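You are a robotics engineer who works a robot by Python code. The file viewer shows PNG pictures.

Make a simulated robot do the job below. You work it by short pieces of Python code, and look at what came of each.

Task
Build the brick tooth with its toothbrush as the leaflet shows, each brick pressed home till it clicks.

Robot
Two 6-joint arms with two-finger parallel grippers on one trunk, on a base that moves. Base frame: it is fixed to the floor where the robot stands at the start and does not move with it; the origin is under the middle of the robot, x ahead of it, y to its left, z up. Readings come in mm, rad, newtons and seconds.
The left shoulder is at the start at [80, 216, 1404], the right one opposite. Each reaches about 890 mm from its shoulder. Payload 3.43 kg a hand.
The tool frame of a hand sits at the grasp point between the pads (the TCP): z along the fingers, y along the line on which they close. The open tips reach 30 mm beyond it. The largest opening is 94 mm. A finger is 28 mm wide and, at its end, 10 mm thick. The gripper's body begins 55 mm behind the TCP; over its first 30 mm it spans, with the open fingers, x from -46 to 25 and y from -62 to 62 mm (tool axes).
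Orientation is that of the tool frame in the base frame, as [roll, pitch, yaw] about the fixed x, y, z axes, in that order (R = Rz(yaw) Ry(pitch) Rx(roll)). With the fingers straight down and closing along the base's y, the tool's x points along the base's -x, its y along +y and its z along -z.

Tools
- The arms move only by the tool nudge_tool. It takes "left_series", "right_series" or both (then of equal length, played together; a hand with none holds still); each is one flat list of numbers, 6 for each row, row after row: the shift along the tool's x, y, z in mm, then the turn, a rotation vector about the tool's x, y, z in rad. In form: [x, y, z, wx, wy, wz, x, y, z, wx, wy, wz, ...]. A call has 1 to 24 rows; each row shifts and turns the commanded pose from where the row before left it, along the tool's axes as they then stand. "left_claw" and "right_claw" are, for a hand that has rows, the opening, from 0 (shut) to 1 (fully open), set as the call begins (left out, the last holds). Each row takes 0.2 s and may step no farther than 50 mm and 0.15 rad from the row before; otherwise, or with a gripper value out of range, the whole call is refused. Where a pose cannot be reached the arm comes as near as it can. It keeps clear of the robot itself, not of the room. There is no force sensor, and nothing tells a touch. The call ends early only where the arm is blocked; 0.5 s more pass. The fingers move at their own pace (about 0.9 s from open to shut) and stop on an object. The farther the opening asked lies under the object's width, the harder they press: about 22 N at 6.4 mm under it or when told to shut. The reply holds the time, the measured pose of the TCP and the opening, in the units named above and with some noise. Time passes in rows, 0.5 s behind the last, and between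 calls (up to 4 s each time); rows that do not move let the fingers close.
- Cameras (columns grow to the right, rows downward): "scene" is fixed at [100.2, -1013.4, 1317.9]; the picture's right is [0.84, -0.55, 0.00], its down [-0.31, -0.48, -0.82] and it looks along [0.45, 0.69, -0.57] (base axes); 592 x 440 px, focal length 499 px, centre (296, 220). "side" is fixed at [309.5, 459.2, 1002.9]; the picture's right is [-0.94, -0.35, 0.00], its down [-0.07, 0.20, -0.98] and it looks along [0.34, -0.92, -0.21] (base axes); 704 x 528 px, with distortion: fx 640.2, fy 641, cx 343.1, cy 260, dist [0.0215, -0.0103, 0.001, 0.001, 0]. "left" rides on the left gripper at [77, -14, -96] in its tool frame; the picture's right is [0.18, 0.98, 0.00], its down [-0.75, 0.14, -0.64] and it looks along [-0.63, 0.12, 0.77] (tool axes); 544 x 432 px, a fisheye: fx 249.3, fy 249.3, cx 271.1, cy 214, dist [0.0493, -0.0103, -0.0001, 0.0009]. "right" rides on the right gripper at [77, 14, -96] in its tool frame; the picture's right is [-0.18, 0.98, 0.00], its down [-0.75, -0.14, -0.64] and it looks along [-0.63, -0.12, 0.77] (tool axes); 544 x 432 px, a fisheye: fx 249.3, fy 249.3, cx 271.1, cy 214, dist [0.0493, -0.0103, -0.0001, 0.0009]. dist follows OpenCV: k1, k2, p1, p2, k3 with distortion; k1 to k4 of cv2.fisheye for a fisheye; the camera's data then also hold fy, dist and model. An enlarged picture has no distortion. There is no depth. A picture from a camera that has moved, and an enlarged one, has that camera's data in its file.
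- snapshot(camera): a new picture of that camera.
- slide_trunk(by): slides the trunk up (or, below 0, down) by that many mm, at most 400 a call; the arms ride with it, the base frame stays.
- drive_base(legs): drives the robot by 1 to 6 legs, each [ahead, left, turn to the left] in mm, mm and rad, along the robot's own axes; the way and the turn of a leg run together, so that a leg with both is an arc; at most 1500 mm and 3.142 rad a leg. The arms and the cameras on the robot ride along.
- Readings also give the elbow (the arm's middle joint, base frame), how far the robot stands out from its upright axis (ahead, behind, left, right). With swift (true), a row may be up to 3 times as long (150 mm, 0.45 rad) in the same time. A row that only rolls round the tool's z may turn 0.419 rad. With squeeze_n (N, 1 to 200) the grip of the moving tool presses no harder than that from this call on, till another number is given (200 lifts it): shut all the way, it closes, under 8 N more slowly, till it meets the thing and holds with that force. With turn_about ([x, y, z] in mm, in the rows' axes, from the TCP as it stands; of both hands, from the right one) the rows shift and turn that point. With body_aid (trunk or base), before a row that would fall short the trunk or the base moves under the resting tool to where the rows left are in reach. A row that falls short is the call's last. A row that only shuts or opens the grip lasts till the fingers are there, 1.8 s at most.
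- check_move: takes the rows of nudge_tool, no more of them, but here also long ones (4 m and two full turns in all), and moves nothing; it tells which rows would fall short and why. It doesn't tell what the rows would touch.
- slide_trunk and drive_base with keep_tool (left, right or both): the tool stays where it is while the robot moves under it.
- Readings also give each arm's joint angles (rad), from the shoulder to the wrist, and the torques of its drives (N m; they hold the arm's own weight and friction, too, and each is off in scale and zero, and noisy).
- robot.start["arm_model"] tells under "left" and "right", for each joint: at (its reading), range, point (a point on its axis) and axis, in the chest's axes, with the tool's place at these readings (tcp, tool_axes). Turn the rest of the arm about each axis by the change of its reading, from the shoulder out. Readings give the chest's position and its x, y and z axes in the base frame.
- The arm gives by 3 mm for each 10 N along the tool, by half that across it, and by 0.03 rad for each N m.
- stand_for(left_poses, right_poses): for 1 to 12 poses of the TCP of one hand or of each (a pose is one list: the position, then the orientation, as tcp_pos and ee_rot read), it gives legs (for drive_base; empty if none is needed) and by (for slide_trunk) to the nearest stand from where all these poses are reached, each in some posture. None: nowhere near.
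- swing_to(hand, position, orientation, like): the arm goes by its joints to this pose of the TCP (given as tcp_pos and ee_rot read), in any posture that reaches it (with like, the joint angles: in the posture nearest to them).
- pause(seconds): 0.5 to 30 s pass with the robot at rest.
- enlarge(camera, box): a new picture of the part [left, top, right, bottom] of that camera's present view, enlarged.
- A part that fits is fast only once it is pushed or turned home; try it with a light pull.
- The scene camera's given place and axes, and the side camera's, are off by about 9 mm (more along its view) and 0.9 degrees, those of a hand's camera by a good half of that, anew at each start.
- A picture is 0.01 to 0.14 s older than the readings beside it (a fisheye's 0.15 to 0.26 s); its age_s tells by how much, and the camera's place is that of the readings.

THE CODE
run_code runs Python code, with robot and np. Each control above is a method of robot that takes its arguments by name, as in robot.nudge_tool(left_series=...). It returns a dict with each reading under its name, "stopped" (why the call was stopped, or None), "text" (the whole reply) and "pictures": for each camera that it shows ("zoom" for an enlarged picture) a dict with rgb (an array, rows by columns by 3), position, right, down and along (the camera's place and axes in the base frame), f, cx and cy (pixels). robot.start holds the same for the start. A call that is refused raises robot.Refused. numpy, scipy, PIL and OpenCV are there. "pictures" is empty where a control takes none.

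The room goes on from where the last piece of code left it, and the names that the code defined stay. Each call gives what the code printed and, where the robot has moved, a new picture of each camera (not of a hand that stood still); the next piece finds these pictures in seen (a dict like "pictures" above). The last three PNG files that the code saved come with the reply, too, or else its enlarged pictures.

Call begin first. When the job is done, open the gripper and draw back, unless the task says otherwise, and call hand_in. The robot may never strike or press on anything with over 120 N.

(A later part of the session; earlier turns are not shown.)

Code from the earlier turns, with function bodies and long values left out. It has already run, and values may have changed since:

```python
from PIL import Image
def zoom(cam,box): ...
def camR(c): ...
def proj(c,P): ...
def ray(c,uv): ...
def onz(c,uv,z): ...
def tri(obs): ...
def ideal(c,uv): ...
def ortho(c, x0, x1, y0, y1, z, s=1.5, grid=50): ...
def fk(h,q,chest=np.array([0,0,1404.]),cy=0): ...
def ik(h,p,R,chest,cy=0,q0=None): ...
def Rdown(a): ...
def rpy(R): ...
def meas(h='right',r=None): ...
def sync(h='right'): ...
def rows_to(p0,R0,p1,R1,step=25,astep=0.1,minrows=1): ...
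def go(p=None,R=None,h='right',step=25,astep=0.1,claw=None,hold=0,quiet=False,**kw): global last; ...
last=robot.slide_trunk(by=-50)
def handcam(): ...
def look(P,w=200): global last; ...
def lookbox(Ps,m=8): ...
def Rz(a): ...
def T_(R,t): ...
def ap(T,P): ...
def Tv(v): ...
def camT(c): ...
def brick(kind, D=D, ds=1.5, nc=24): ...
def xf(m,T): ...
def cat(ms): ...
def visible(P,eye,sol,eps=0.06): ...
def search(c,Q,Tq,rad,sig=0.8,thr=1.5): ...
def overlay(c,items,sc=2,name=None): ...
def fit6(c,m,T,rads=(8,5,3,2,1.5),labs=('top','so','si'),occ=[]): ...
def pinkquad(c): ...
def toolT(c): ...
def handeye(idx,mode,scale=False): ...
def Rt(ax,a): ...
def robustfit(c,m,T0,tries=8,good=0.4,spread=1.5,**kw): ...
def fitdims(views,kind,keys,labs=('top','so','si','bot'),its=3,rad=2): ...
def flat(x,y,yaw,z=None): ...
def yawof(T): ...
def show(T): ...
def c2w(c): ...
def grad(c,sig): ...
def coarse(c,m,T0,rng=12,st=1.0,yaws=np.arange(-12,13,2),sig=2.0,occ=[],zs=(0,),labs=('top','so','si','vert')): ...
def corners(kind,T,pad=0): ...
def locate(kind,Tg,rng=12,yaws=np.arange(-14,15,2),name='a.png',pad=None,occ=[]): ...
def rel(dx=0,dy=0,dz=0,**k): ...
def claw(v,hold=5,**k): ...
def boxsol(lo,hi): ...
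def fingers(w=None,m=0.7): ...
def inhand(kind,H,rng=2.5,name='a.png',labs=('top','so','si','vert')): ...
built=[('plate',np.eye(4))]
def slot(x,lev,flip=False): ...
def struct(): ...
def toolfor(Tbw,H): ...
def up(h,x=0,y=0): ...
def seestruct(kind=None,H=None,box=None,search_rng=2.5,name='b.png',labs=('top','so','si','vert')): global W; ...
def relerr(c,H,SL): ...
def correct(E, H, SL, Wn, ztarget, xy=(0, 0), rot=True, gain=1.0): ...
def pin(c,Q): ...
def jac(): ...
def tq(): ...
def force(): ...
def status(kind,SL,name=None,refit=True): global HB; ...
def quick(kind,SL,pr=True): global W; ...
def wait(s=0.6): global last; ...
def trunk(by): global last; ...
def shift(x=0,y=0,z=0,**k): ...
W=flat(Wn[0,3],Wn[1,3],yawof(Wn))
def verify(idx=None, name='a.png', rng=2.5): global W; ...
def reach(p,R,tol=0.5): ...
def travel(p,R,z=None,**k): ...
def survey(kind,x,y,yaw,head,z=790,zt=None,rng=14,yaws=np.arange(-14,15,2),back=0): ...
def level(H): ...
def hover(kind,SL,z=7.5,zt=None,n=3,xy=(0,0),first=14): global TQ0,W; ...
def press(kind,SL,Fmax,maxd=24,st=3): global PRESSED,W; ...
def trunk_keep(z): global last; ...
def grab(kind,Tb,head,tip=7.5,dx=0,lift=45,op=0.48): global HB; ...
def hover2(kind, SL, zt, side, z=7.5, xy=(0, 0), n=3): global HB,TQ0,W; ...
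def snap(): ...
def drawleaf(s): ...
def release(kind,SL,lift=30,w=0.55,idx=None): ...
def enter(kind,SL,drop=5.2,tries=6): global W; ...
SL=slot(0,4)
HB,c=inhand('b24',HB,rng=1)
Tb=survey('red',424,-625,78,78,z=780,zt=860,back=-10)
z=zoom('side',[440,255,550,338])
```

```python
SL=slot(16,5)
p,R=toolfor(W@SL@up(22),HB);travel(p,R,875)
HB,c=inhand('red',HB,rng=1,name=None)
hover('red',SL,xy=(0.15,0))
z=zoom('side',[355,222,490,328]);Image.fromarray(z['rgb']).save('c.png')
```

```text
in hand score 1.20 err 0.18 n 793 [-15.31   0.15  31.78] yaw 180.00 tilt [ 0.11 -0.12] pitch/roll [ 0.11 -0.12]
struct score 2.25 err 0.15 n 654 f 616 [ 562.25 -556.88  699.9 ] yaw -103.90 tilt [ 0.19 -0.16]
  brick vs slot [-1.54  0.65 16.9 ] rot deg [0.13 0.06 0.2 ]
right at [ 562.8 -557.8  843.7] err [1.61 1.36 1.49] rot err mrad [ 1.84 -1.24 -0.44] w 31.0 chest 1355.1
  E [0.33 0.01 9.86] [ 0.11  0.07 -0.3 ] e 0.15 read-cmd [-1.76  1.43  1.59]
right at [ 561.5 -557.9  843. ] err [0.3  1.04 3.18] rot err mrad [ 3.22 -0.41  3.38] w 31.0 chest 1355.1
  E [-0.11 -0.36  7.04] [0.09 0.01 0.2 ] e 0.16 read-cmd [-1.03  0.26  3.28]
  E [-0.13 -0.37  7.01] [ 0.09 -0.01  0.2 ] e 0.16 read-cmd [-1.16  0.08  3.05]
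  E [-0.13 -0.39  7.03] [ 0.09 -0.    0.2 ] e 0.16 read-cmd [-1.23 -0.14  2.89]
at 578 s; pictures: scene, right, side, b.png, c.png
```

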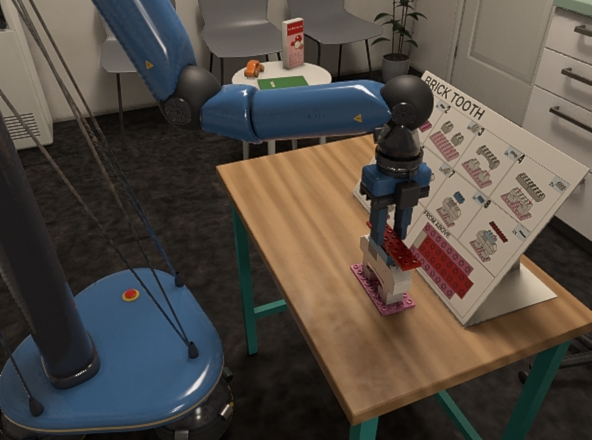

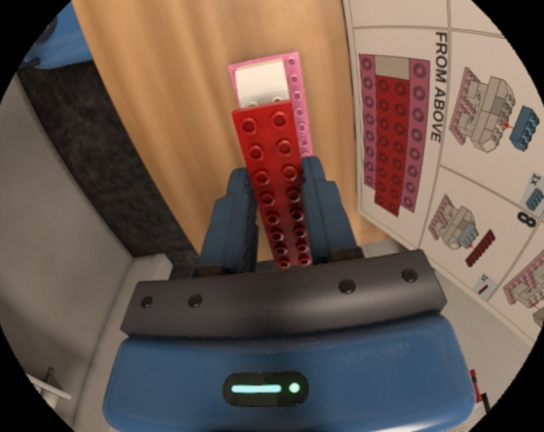

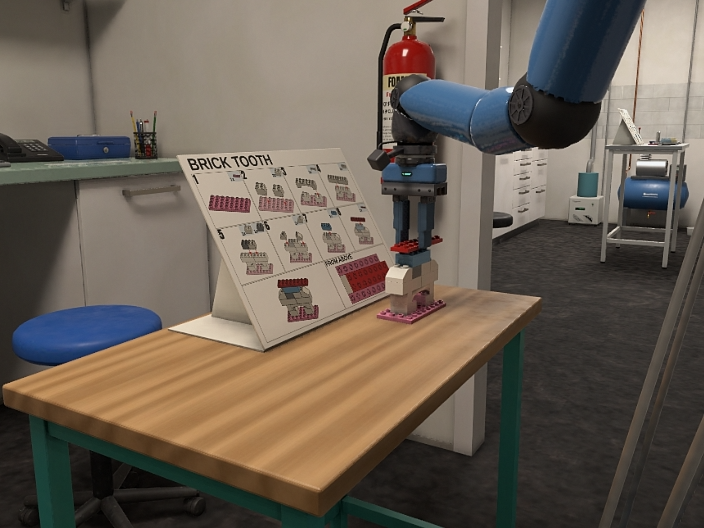

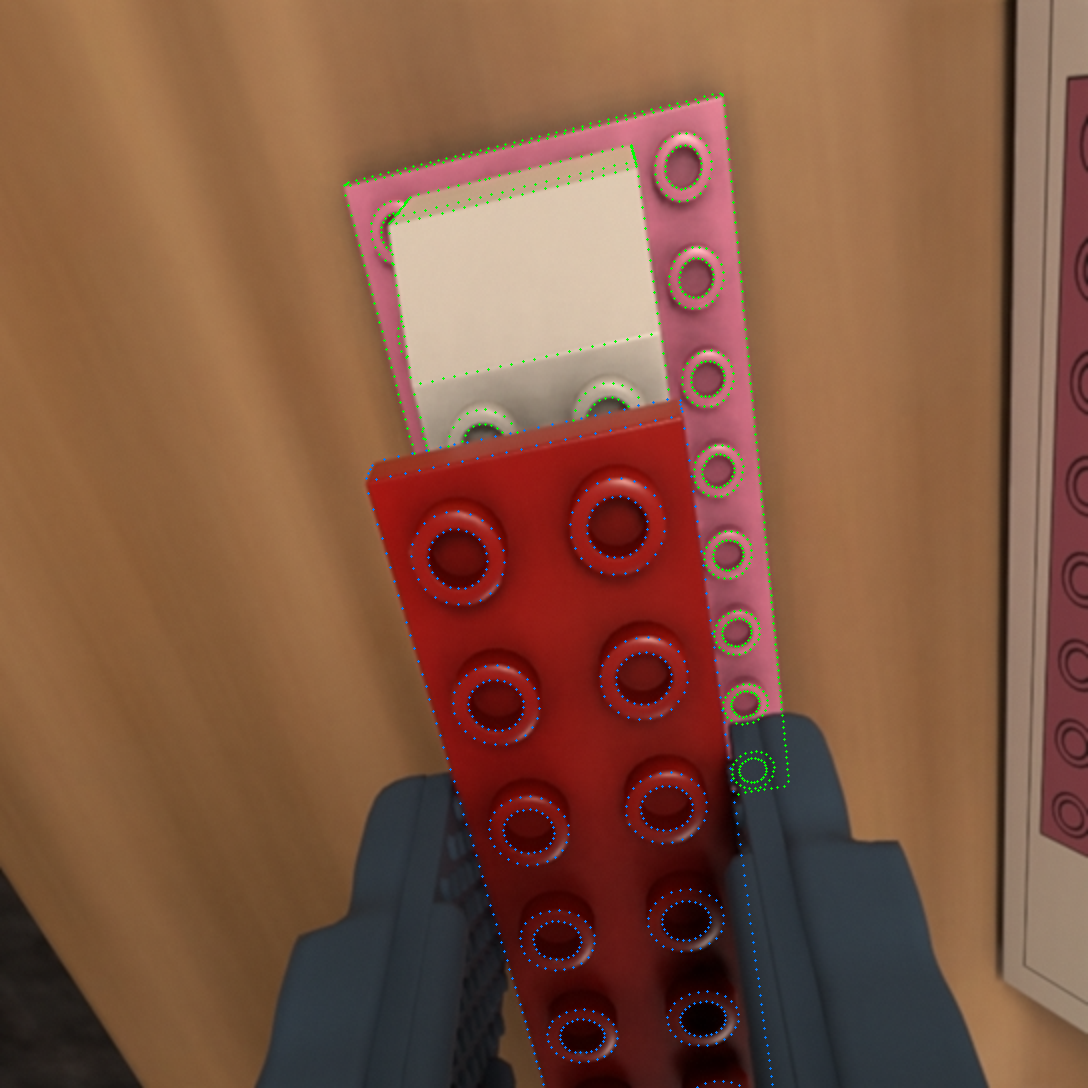

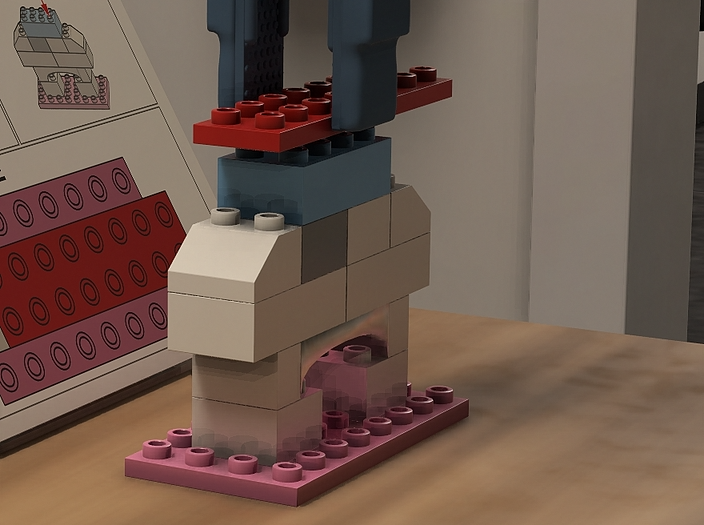

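```python
if enter('red',SL,tries=4):
    E=press('red',SL,23,maxd=18)
    H,c=inhand('red',HB,name=None);Wn,c=seestruct('red',H,name=None);E=relerr(c,H,SL)
z=zoom('side',[355,222,490,328]);z=zoom('scene',[330,205,450,320])
```

```text
E [-0.15  0.04  3.43] [ 0.19 -0.17  0.05] e 0.16 read-cmd [-1.1   0.63  3.07]
  F [0.62 0.16 2.62]
  E [-0.12  0.05  3.2 ] [ 0.22 -0.2   0.04] e 0.16 read-cmd [-1.13  0.73  5.77]
  d 3 F [-1.2   0.96  8.18]
  E [-0.12  0.08  2.94] [ 0.29 -0.26  0.05] e 0.18 read-cmd [-1.15  0.83  8.57]
  d 6 F [-2.01  1.64 13.52]
  E [-0.13  0.1   2.61] [ 0.33 -0.3   0.06] e 0.16 read-cmd [-2.09  1.32 10.87]
  d 9 F [-2.31  2.16 16.47]
  E [-0.1   0.06  0.03] [ 0.33 -0.28  0.05] e 0.17 read-cmd [-1.54  0.32 10.67]
  d 12 F [-0.55  2.8  19.12]
  E [-0.09  0.09 -0.03] [ 0.34 -0.29  0.05] e 0.17 read-cmd [-1.59  0.52 13.67]
  d 15 F [-4.04  2.84 23.78]
in hand score 1.21 err 0.17 n 794 [-15.27   0.13  31.72] yaw -179.97 tilt [ 0.06 -0.1 ] pitch/roll [ 0.06 -0.1 ]
struct score 2.11 err 0.16 n 588 f 572 [ 561.97 -556.85  700.03] yaw -103.74 tilt [ 0.21 -0.31]
  brick vs slot [-0.15  0.07  0.04] rot deg [ 0.32 -0.26  0.03]
at 586 s; pictures: scene, right, side, 1017_zoom.png, 1018_zoom.png, 1019_zoom.png
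```

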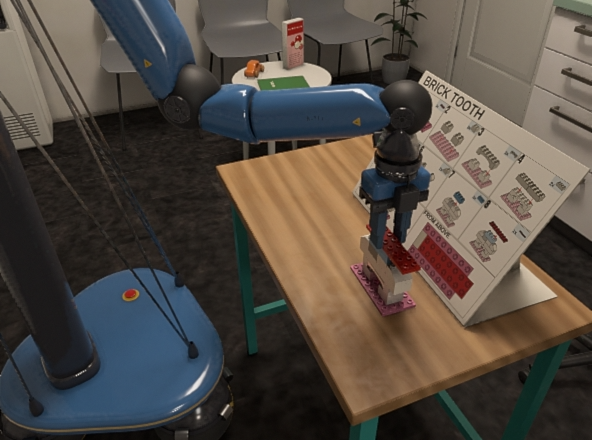

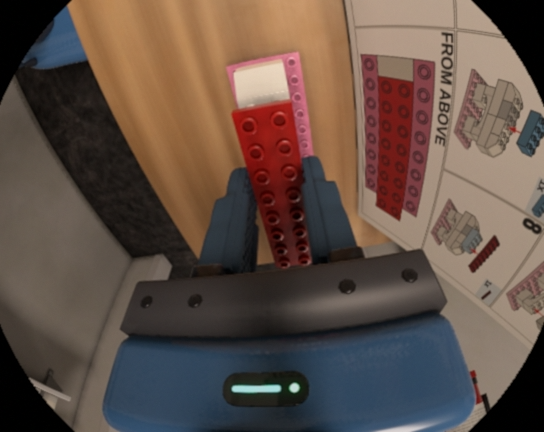

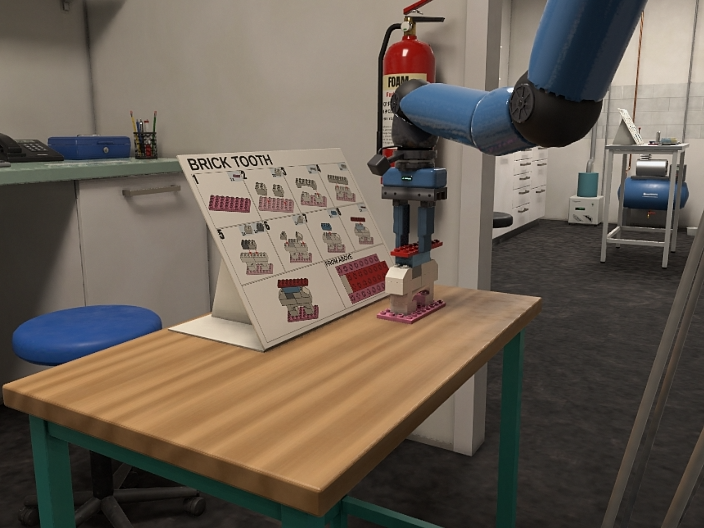

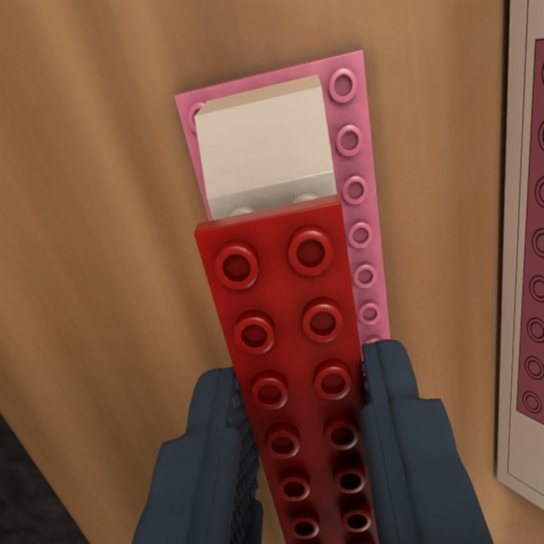

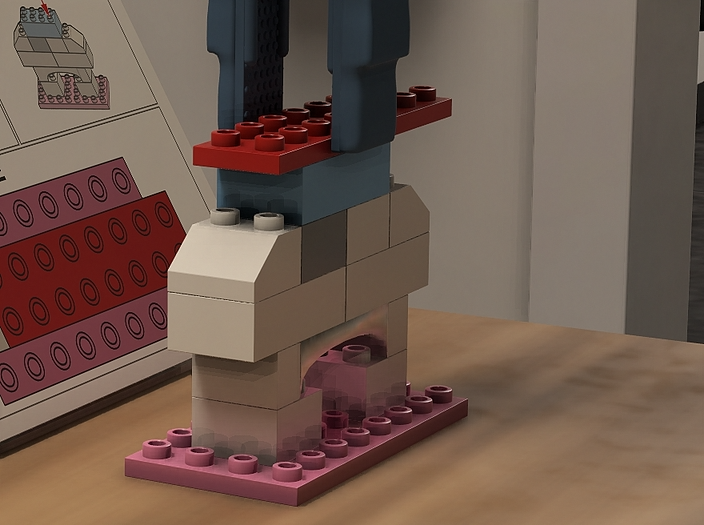

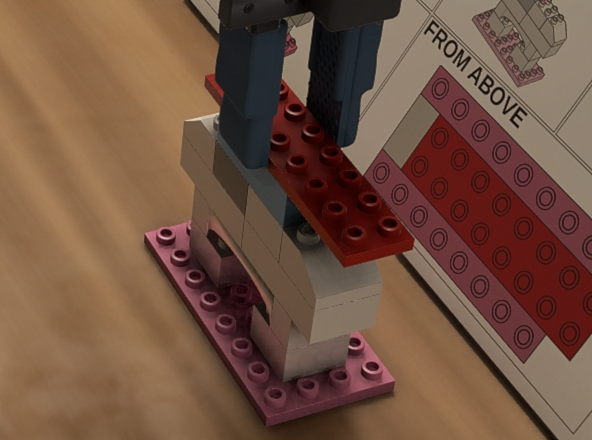

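```python
shift(z=10,step=2.5);wait();Wn,c,E=quick('red',SL);print(force(),show(Wn))
shift(z=3,step=1.5);wait();Wn,c,E=quick('red',SL);print(force(),show(Wn))
shift(z=2.5,step=1.5);wait();Wn,c,E=quick('red',SL);print(force(),show(Wn))
z=zoom('side',[355,222,490,328]);Image.fromarray(z['rgb']).save('b.png')
```

```text
E [-0.1   0.09  0.01] [ 0.32 -0.29  0.07] e 0.17 read-cmd [-1.51  0.64  3.67]
[-0.75  1.31  6.62] [ 562.1  -556.94  700.02] yaw -103.75 tilt [ 0.2 -0.3]
  E [-0.09  0.09  0.06] [ 0.34 -0.3   0.07] e 0.17 read-cmd [-1.71  0.18  1.17]
[-0.22  0.64 -0.61] [ 561.33 -556.06  700.44] yaw -103.77 tilt [ 0.44 -0.57]
  E [-0.11  0.09  0.05] [ 0.34 -0.3   0.07] e 0.18 read-cmd [-1.75  1.61  1.37]
[ 0.09  0.51 -0.52] [ 562.22 -556.51  703.06] yaw -103.79 tilt [ 0.44 -0.53]
at 591 s; pictures: scene, side, b.png
```

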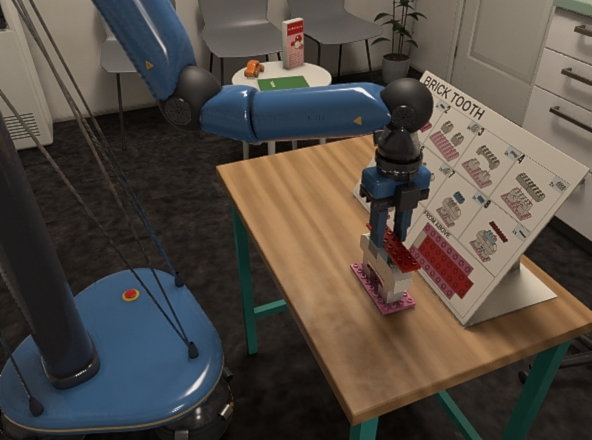

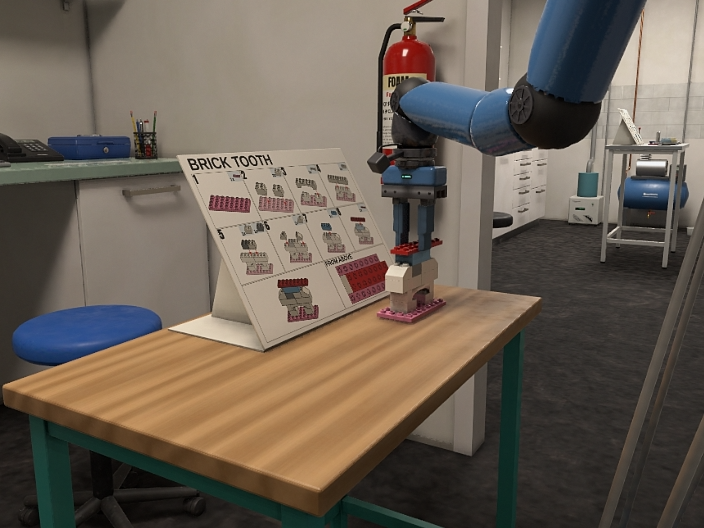

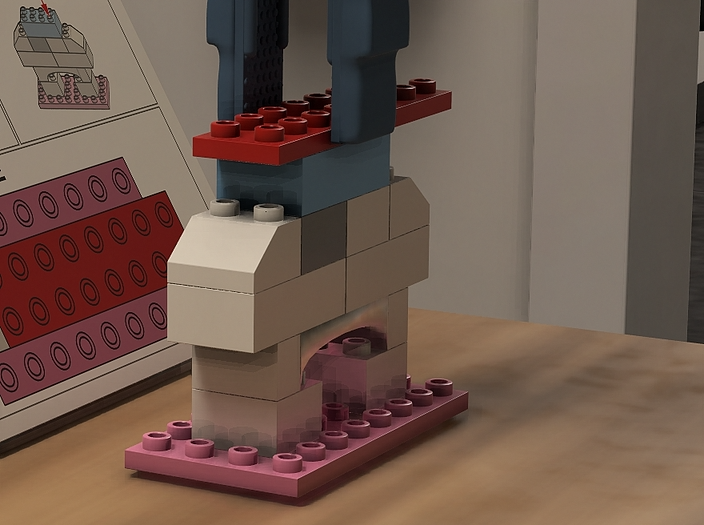

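```python
shift(z=-3.8,step=1.0);wait();Wn,c,E=quick('red',SL);print(force(),show(Wn))
claw(0.6,quiet=True);shift(z=40,step=8);wait()
built.append(('red',SL));c=verify(idx=[0,11],name=None)
travel([450,-535,875],Rdown(166),875,claw=1.0)
R=Rdown(166)@Rt('y',-25);p=np.array([465,-535,800.]);print(ik('right',p,R,np.array(last['chest position']),q0=last['right_joint angles']))
```

```text
E [-0.09  0.08  0.06] [ 0.31 -0.25  0.06] e 0.17 read-cmd [-1.49  0.13  2.87]
[-0.15  0.09  2.3 ] [ 561.51 -557.85  700.82] yaw -103.77 tilt [ 0.27 -0.22]
struct score 2.15 err 0.16 n 1716 f 566 [ 561.9  -557.94  699.95] yaw -103.73 tilt [ 0.24 -0.12]
    0 plate top centre off [ 0.    0.   -0.08] rot [ 0.18 -0.14  0.04] e 0.15 n 581
    11 red top centre off [ 0.09 -0.01 -0.15] rot [ 0.09 -0.15 -0.  ] e 0.16 n 974
(array([ 1.14, -0.08,  0.  ,  1.74,  0.34, -1.39, -0.91]), np.float64(1.990647779647088e-12))
at 600 s; pictures: scene, right, side, 1034_zoom.png, 1038_zoom.png
```

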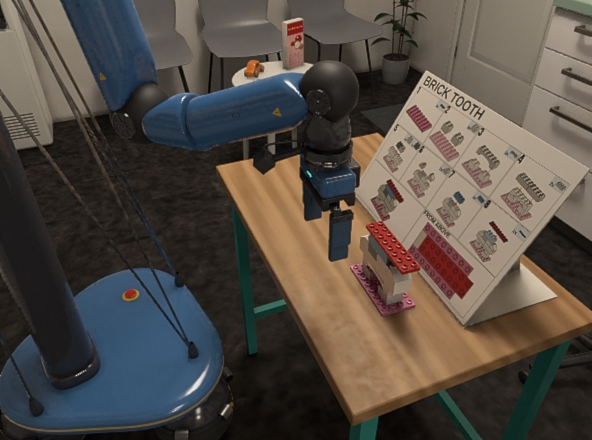

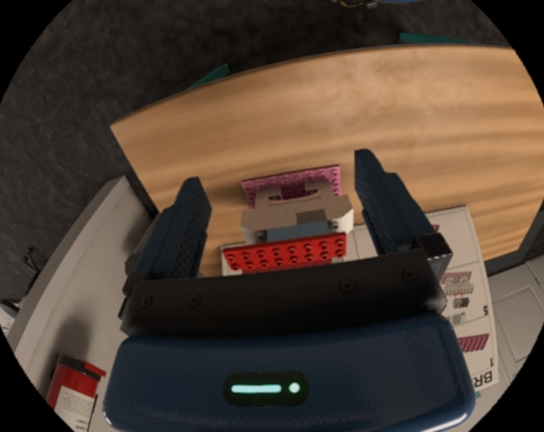

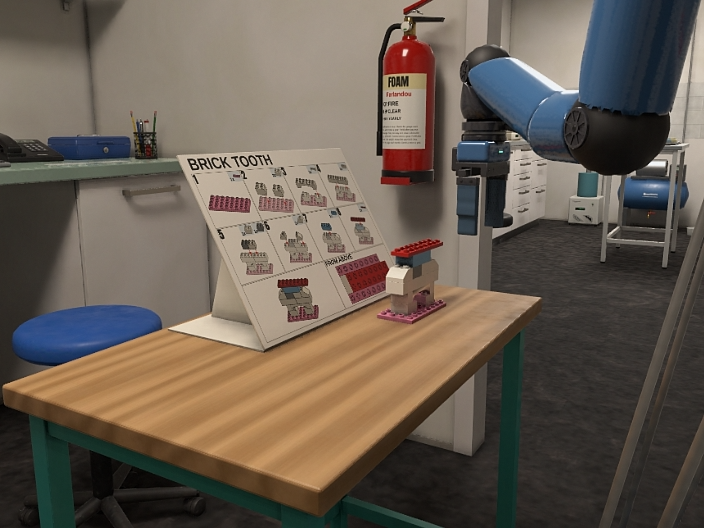

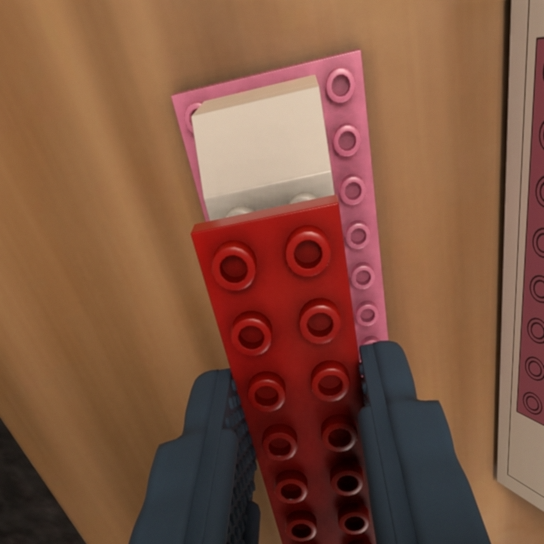

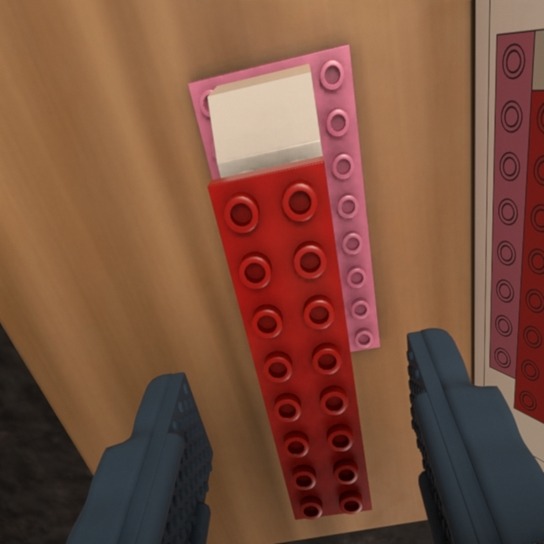

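```python
p=np.array([450,-532,780.]);R=Rdown(166)@Rt('y',-28);reach(p,R)
go([440,-530,850],R,quiet=True);go(p,step=15,quiet=True);wait()
Wn,c=seestruct(search_rng=3,name=None)
Image.fromarray(c['rgb']).resize((1088,1088),Image.BICUBIC).rotate(180).save('a.png')
overlay(c,[(struct(),c['T'])]).rotate(180).save('b.png')
go([440,-530,860],step=15,quiet=True);go([430,-470,860],Rdown(170),quiet=True);wait()
z=zoom('side',[355,222,490,328]);Image.fromarray(z['rgb']).save('c.png')
print(last['text'])
```

```text
struct score 1.51 err 0.34 n 1576 f 730 [ 561.08 -557.62  700.12] yaw -103.64 tilt [-0.1  -0.02]
t: 607.2
left_tcp_pos: [832.9, 403.5, 1011.1]
left_ee_rot: [-3.14, 0.001, -2.846]
left_gripper_width: 93.9
left_joint angles: [0.305, 0.892, 0.0, 0.983, 0.0, -1.874, -0.012]
left_joint torques: [-0.73, 18.81, 0.49, 4.82, 0.15, -0.38, -0.08]
left_elbow: [530.9, 309.2, 1156.2]
right_tcp_pos: [431.2, -469.5, 863.4]
right_ee_rot: [3.14, 0.004, 2.969]
right_gripper_width: 94.1
right_joint angles: [0.937, -0.087, 0.0, 2.016, 0.003, -1.927, -0.761]
right_joint torques: [0.16, 5.75, -0.21, 6.85, -0.11, -0.03, -0.14]
right_elbow: [245.1, -218.8, 996.6]
trunk travel left (down, up): [-687.0, 153.0]
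robot x, y, heading: [161.9, 0.6, -0.001]
stands out: [720.0, 342.0, 466.0, 533.0]
chest position: [163.1, 0.3, 1355.6]
chest axes: [[1.0, 0.0016, -0.0003], [-0.0016, 1.0, 0.0], [0.0003, 0.0, 1.0]]
at 607 s; pictures: scene, right, side, a.png, b.png, c.png
```

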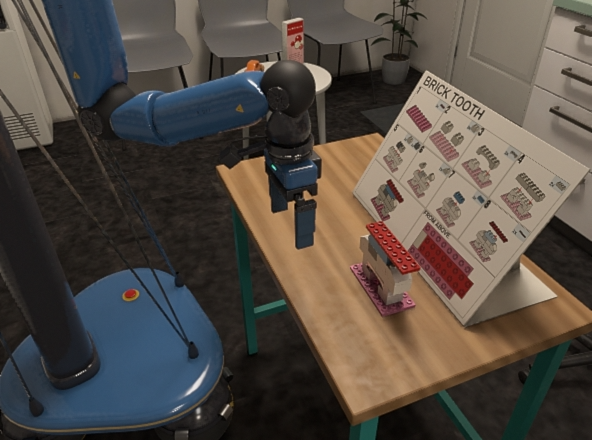

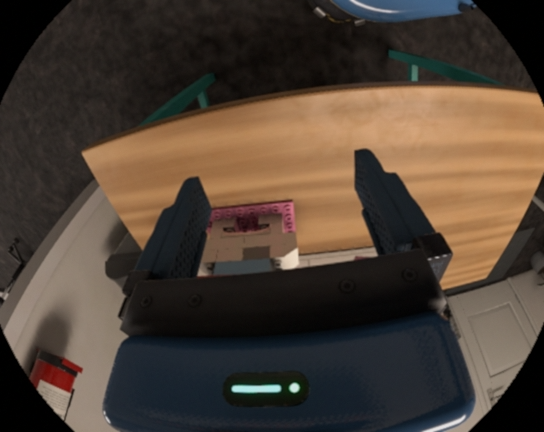

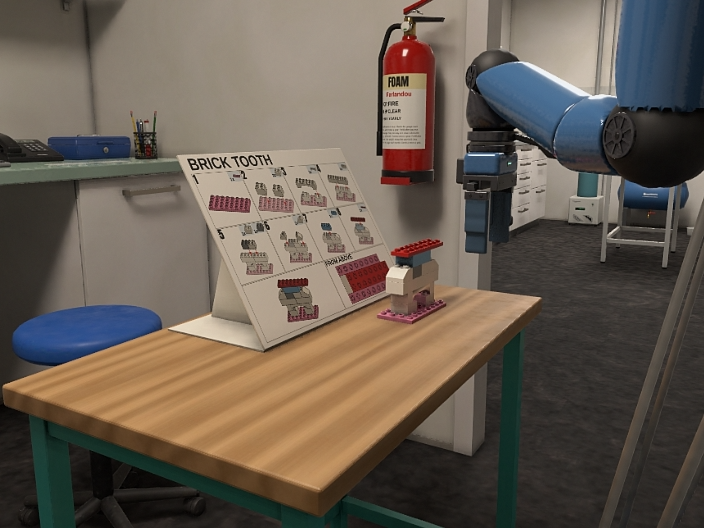

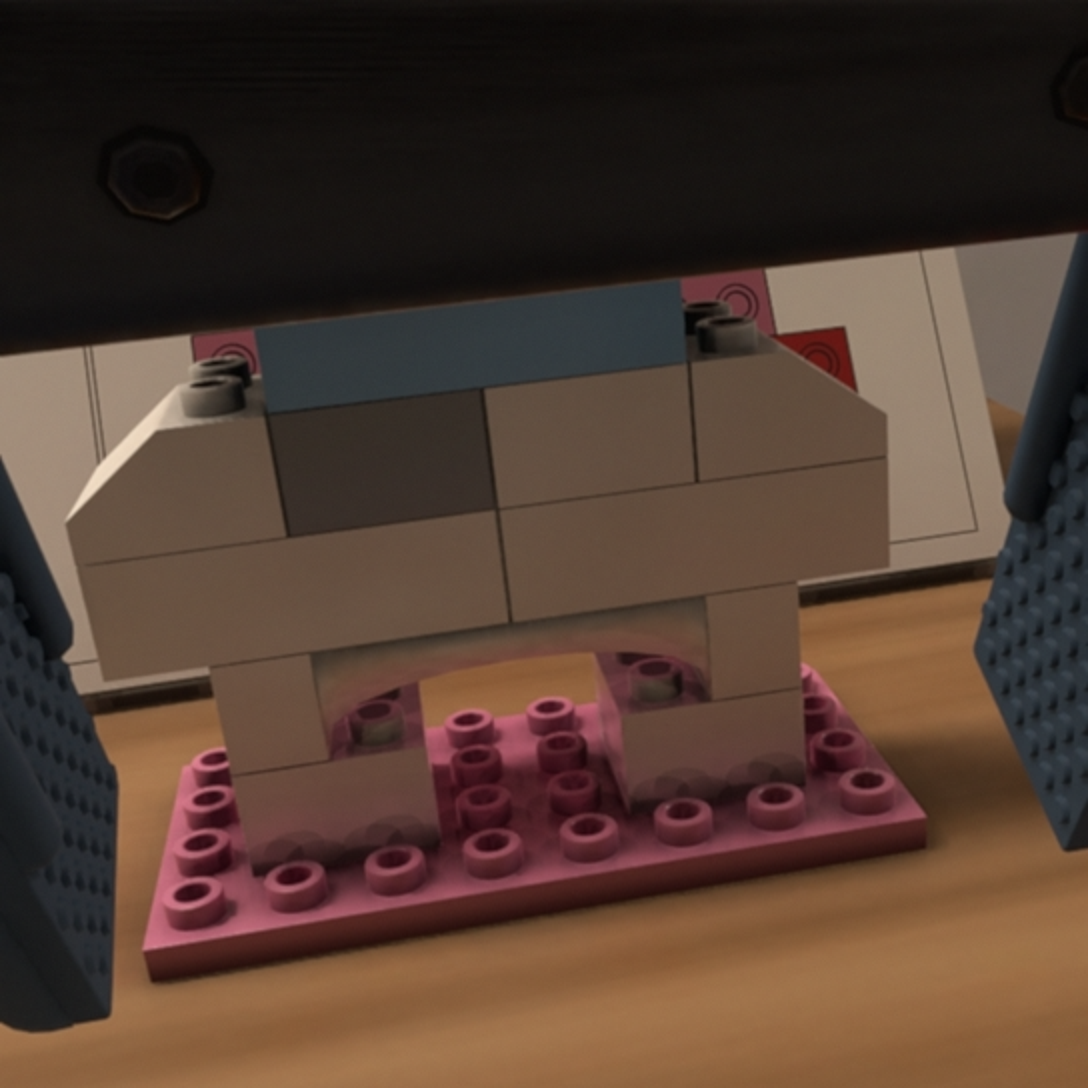

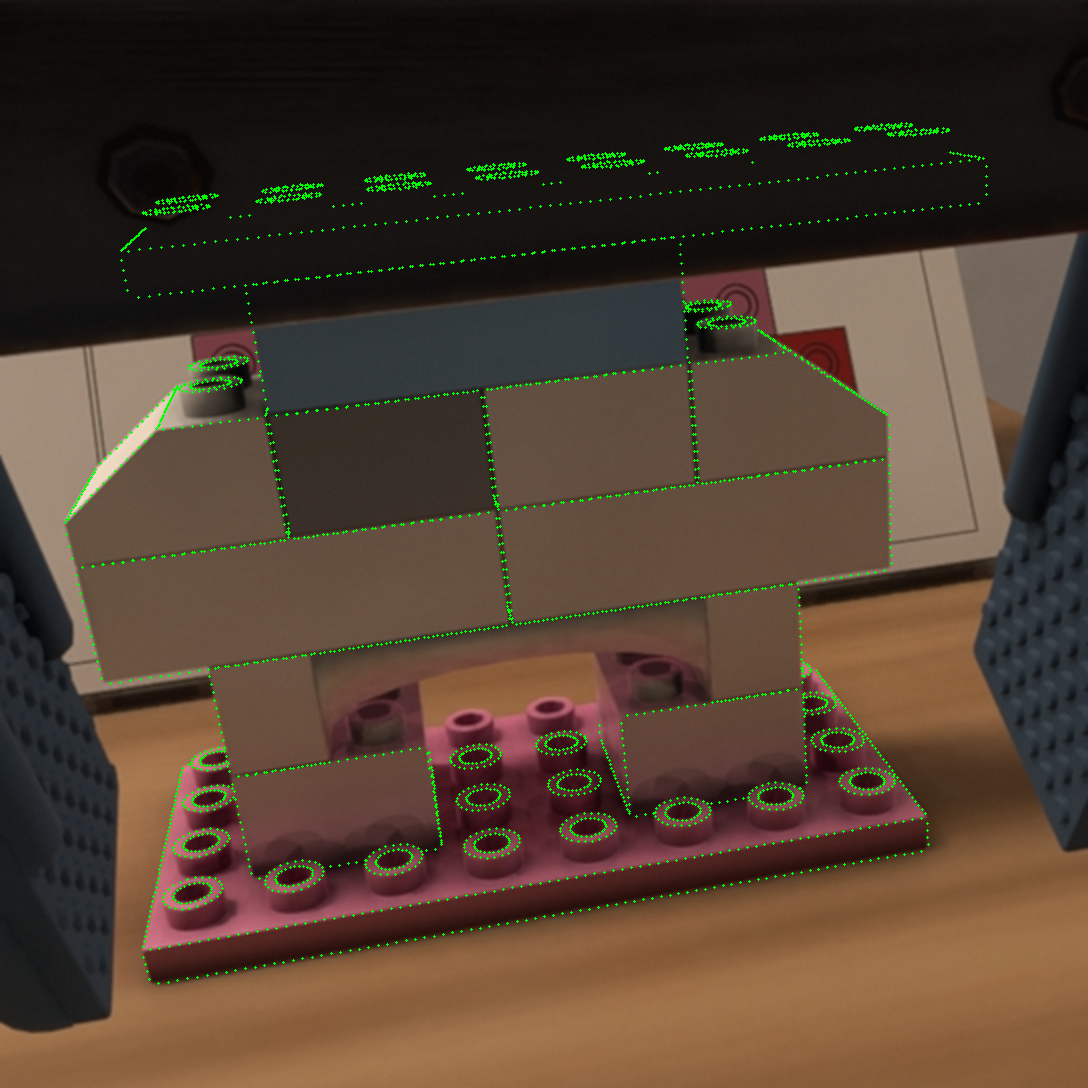

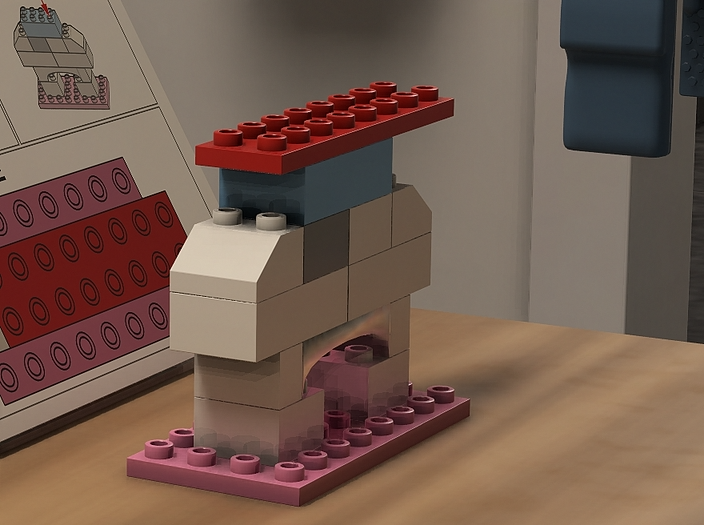

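Request:
hand_in()

```text
Handed in.
```

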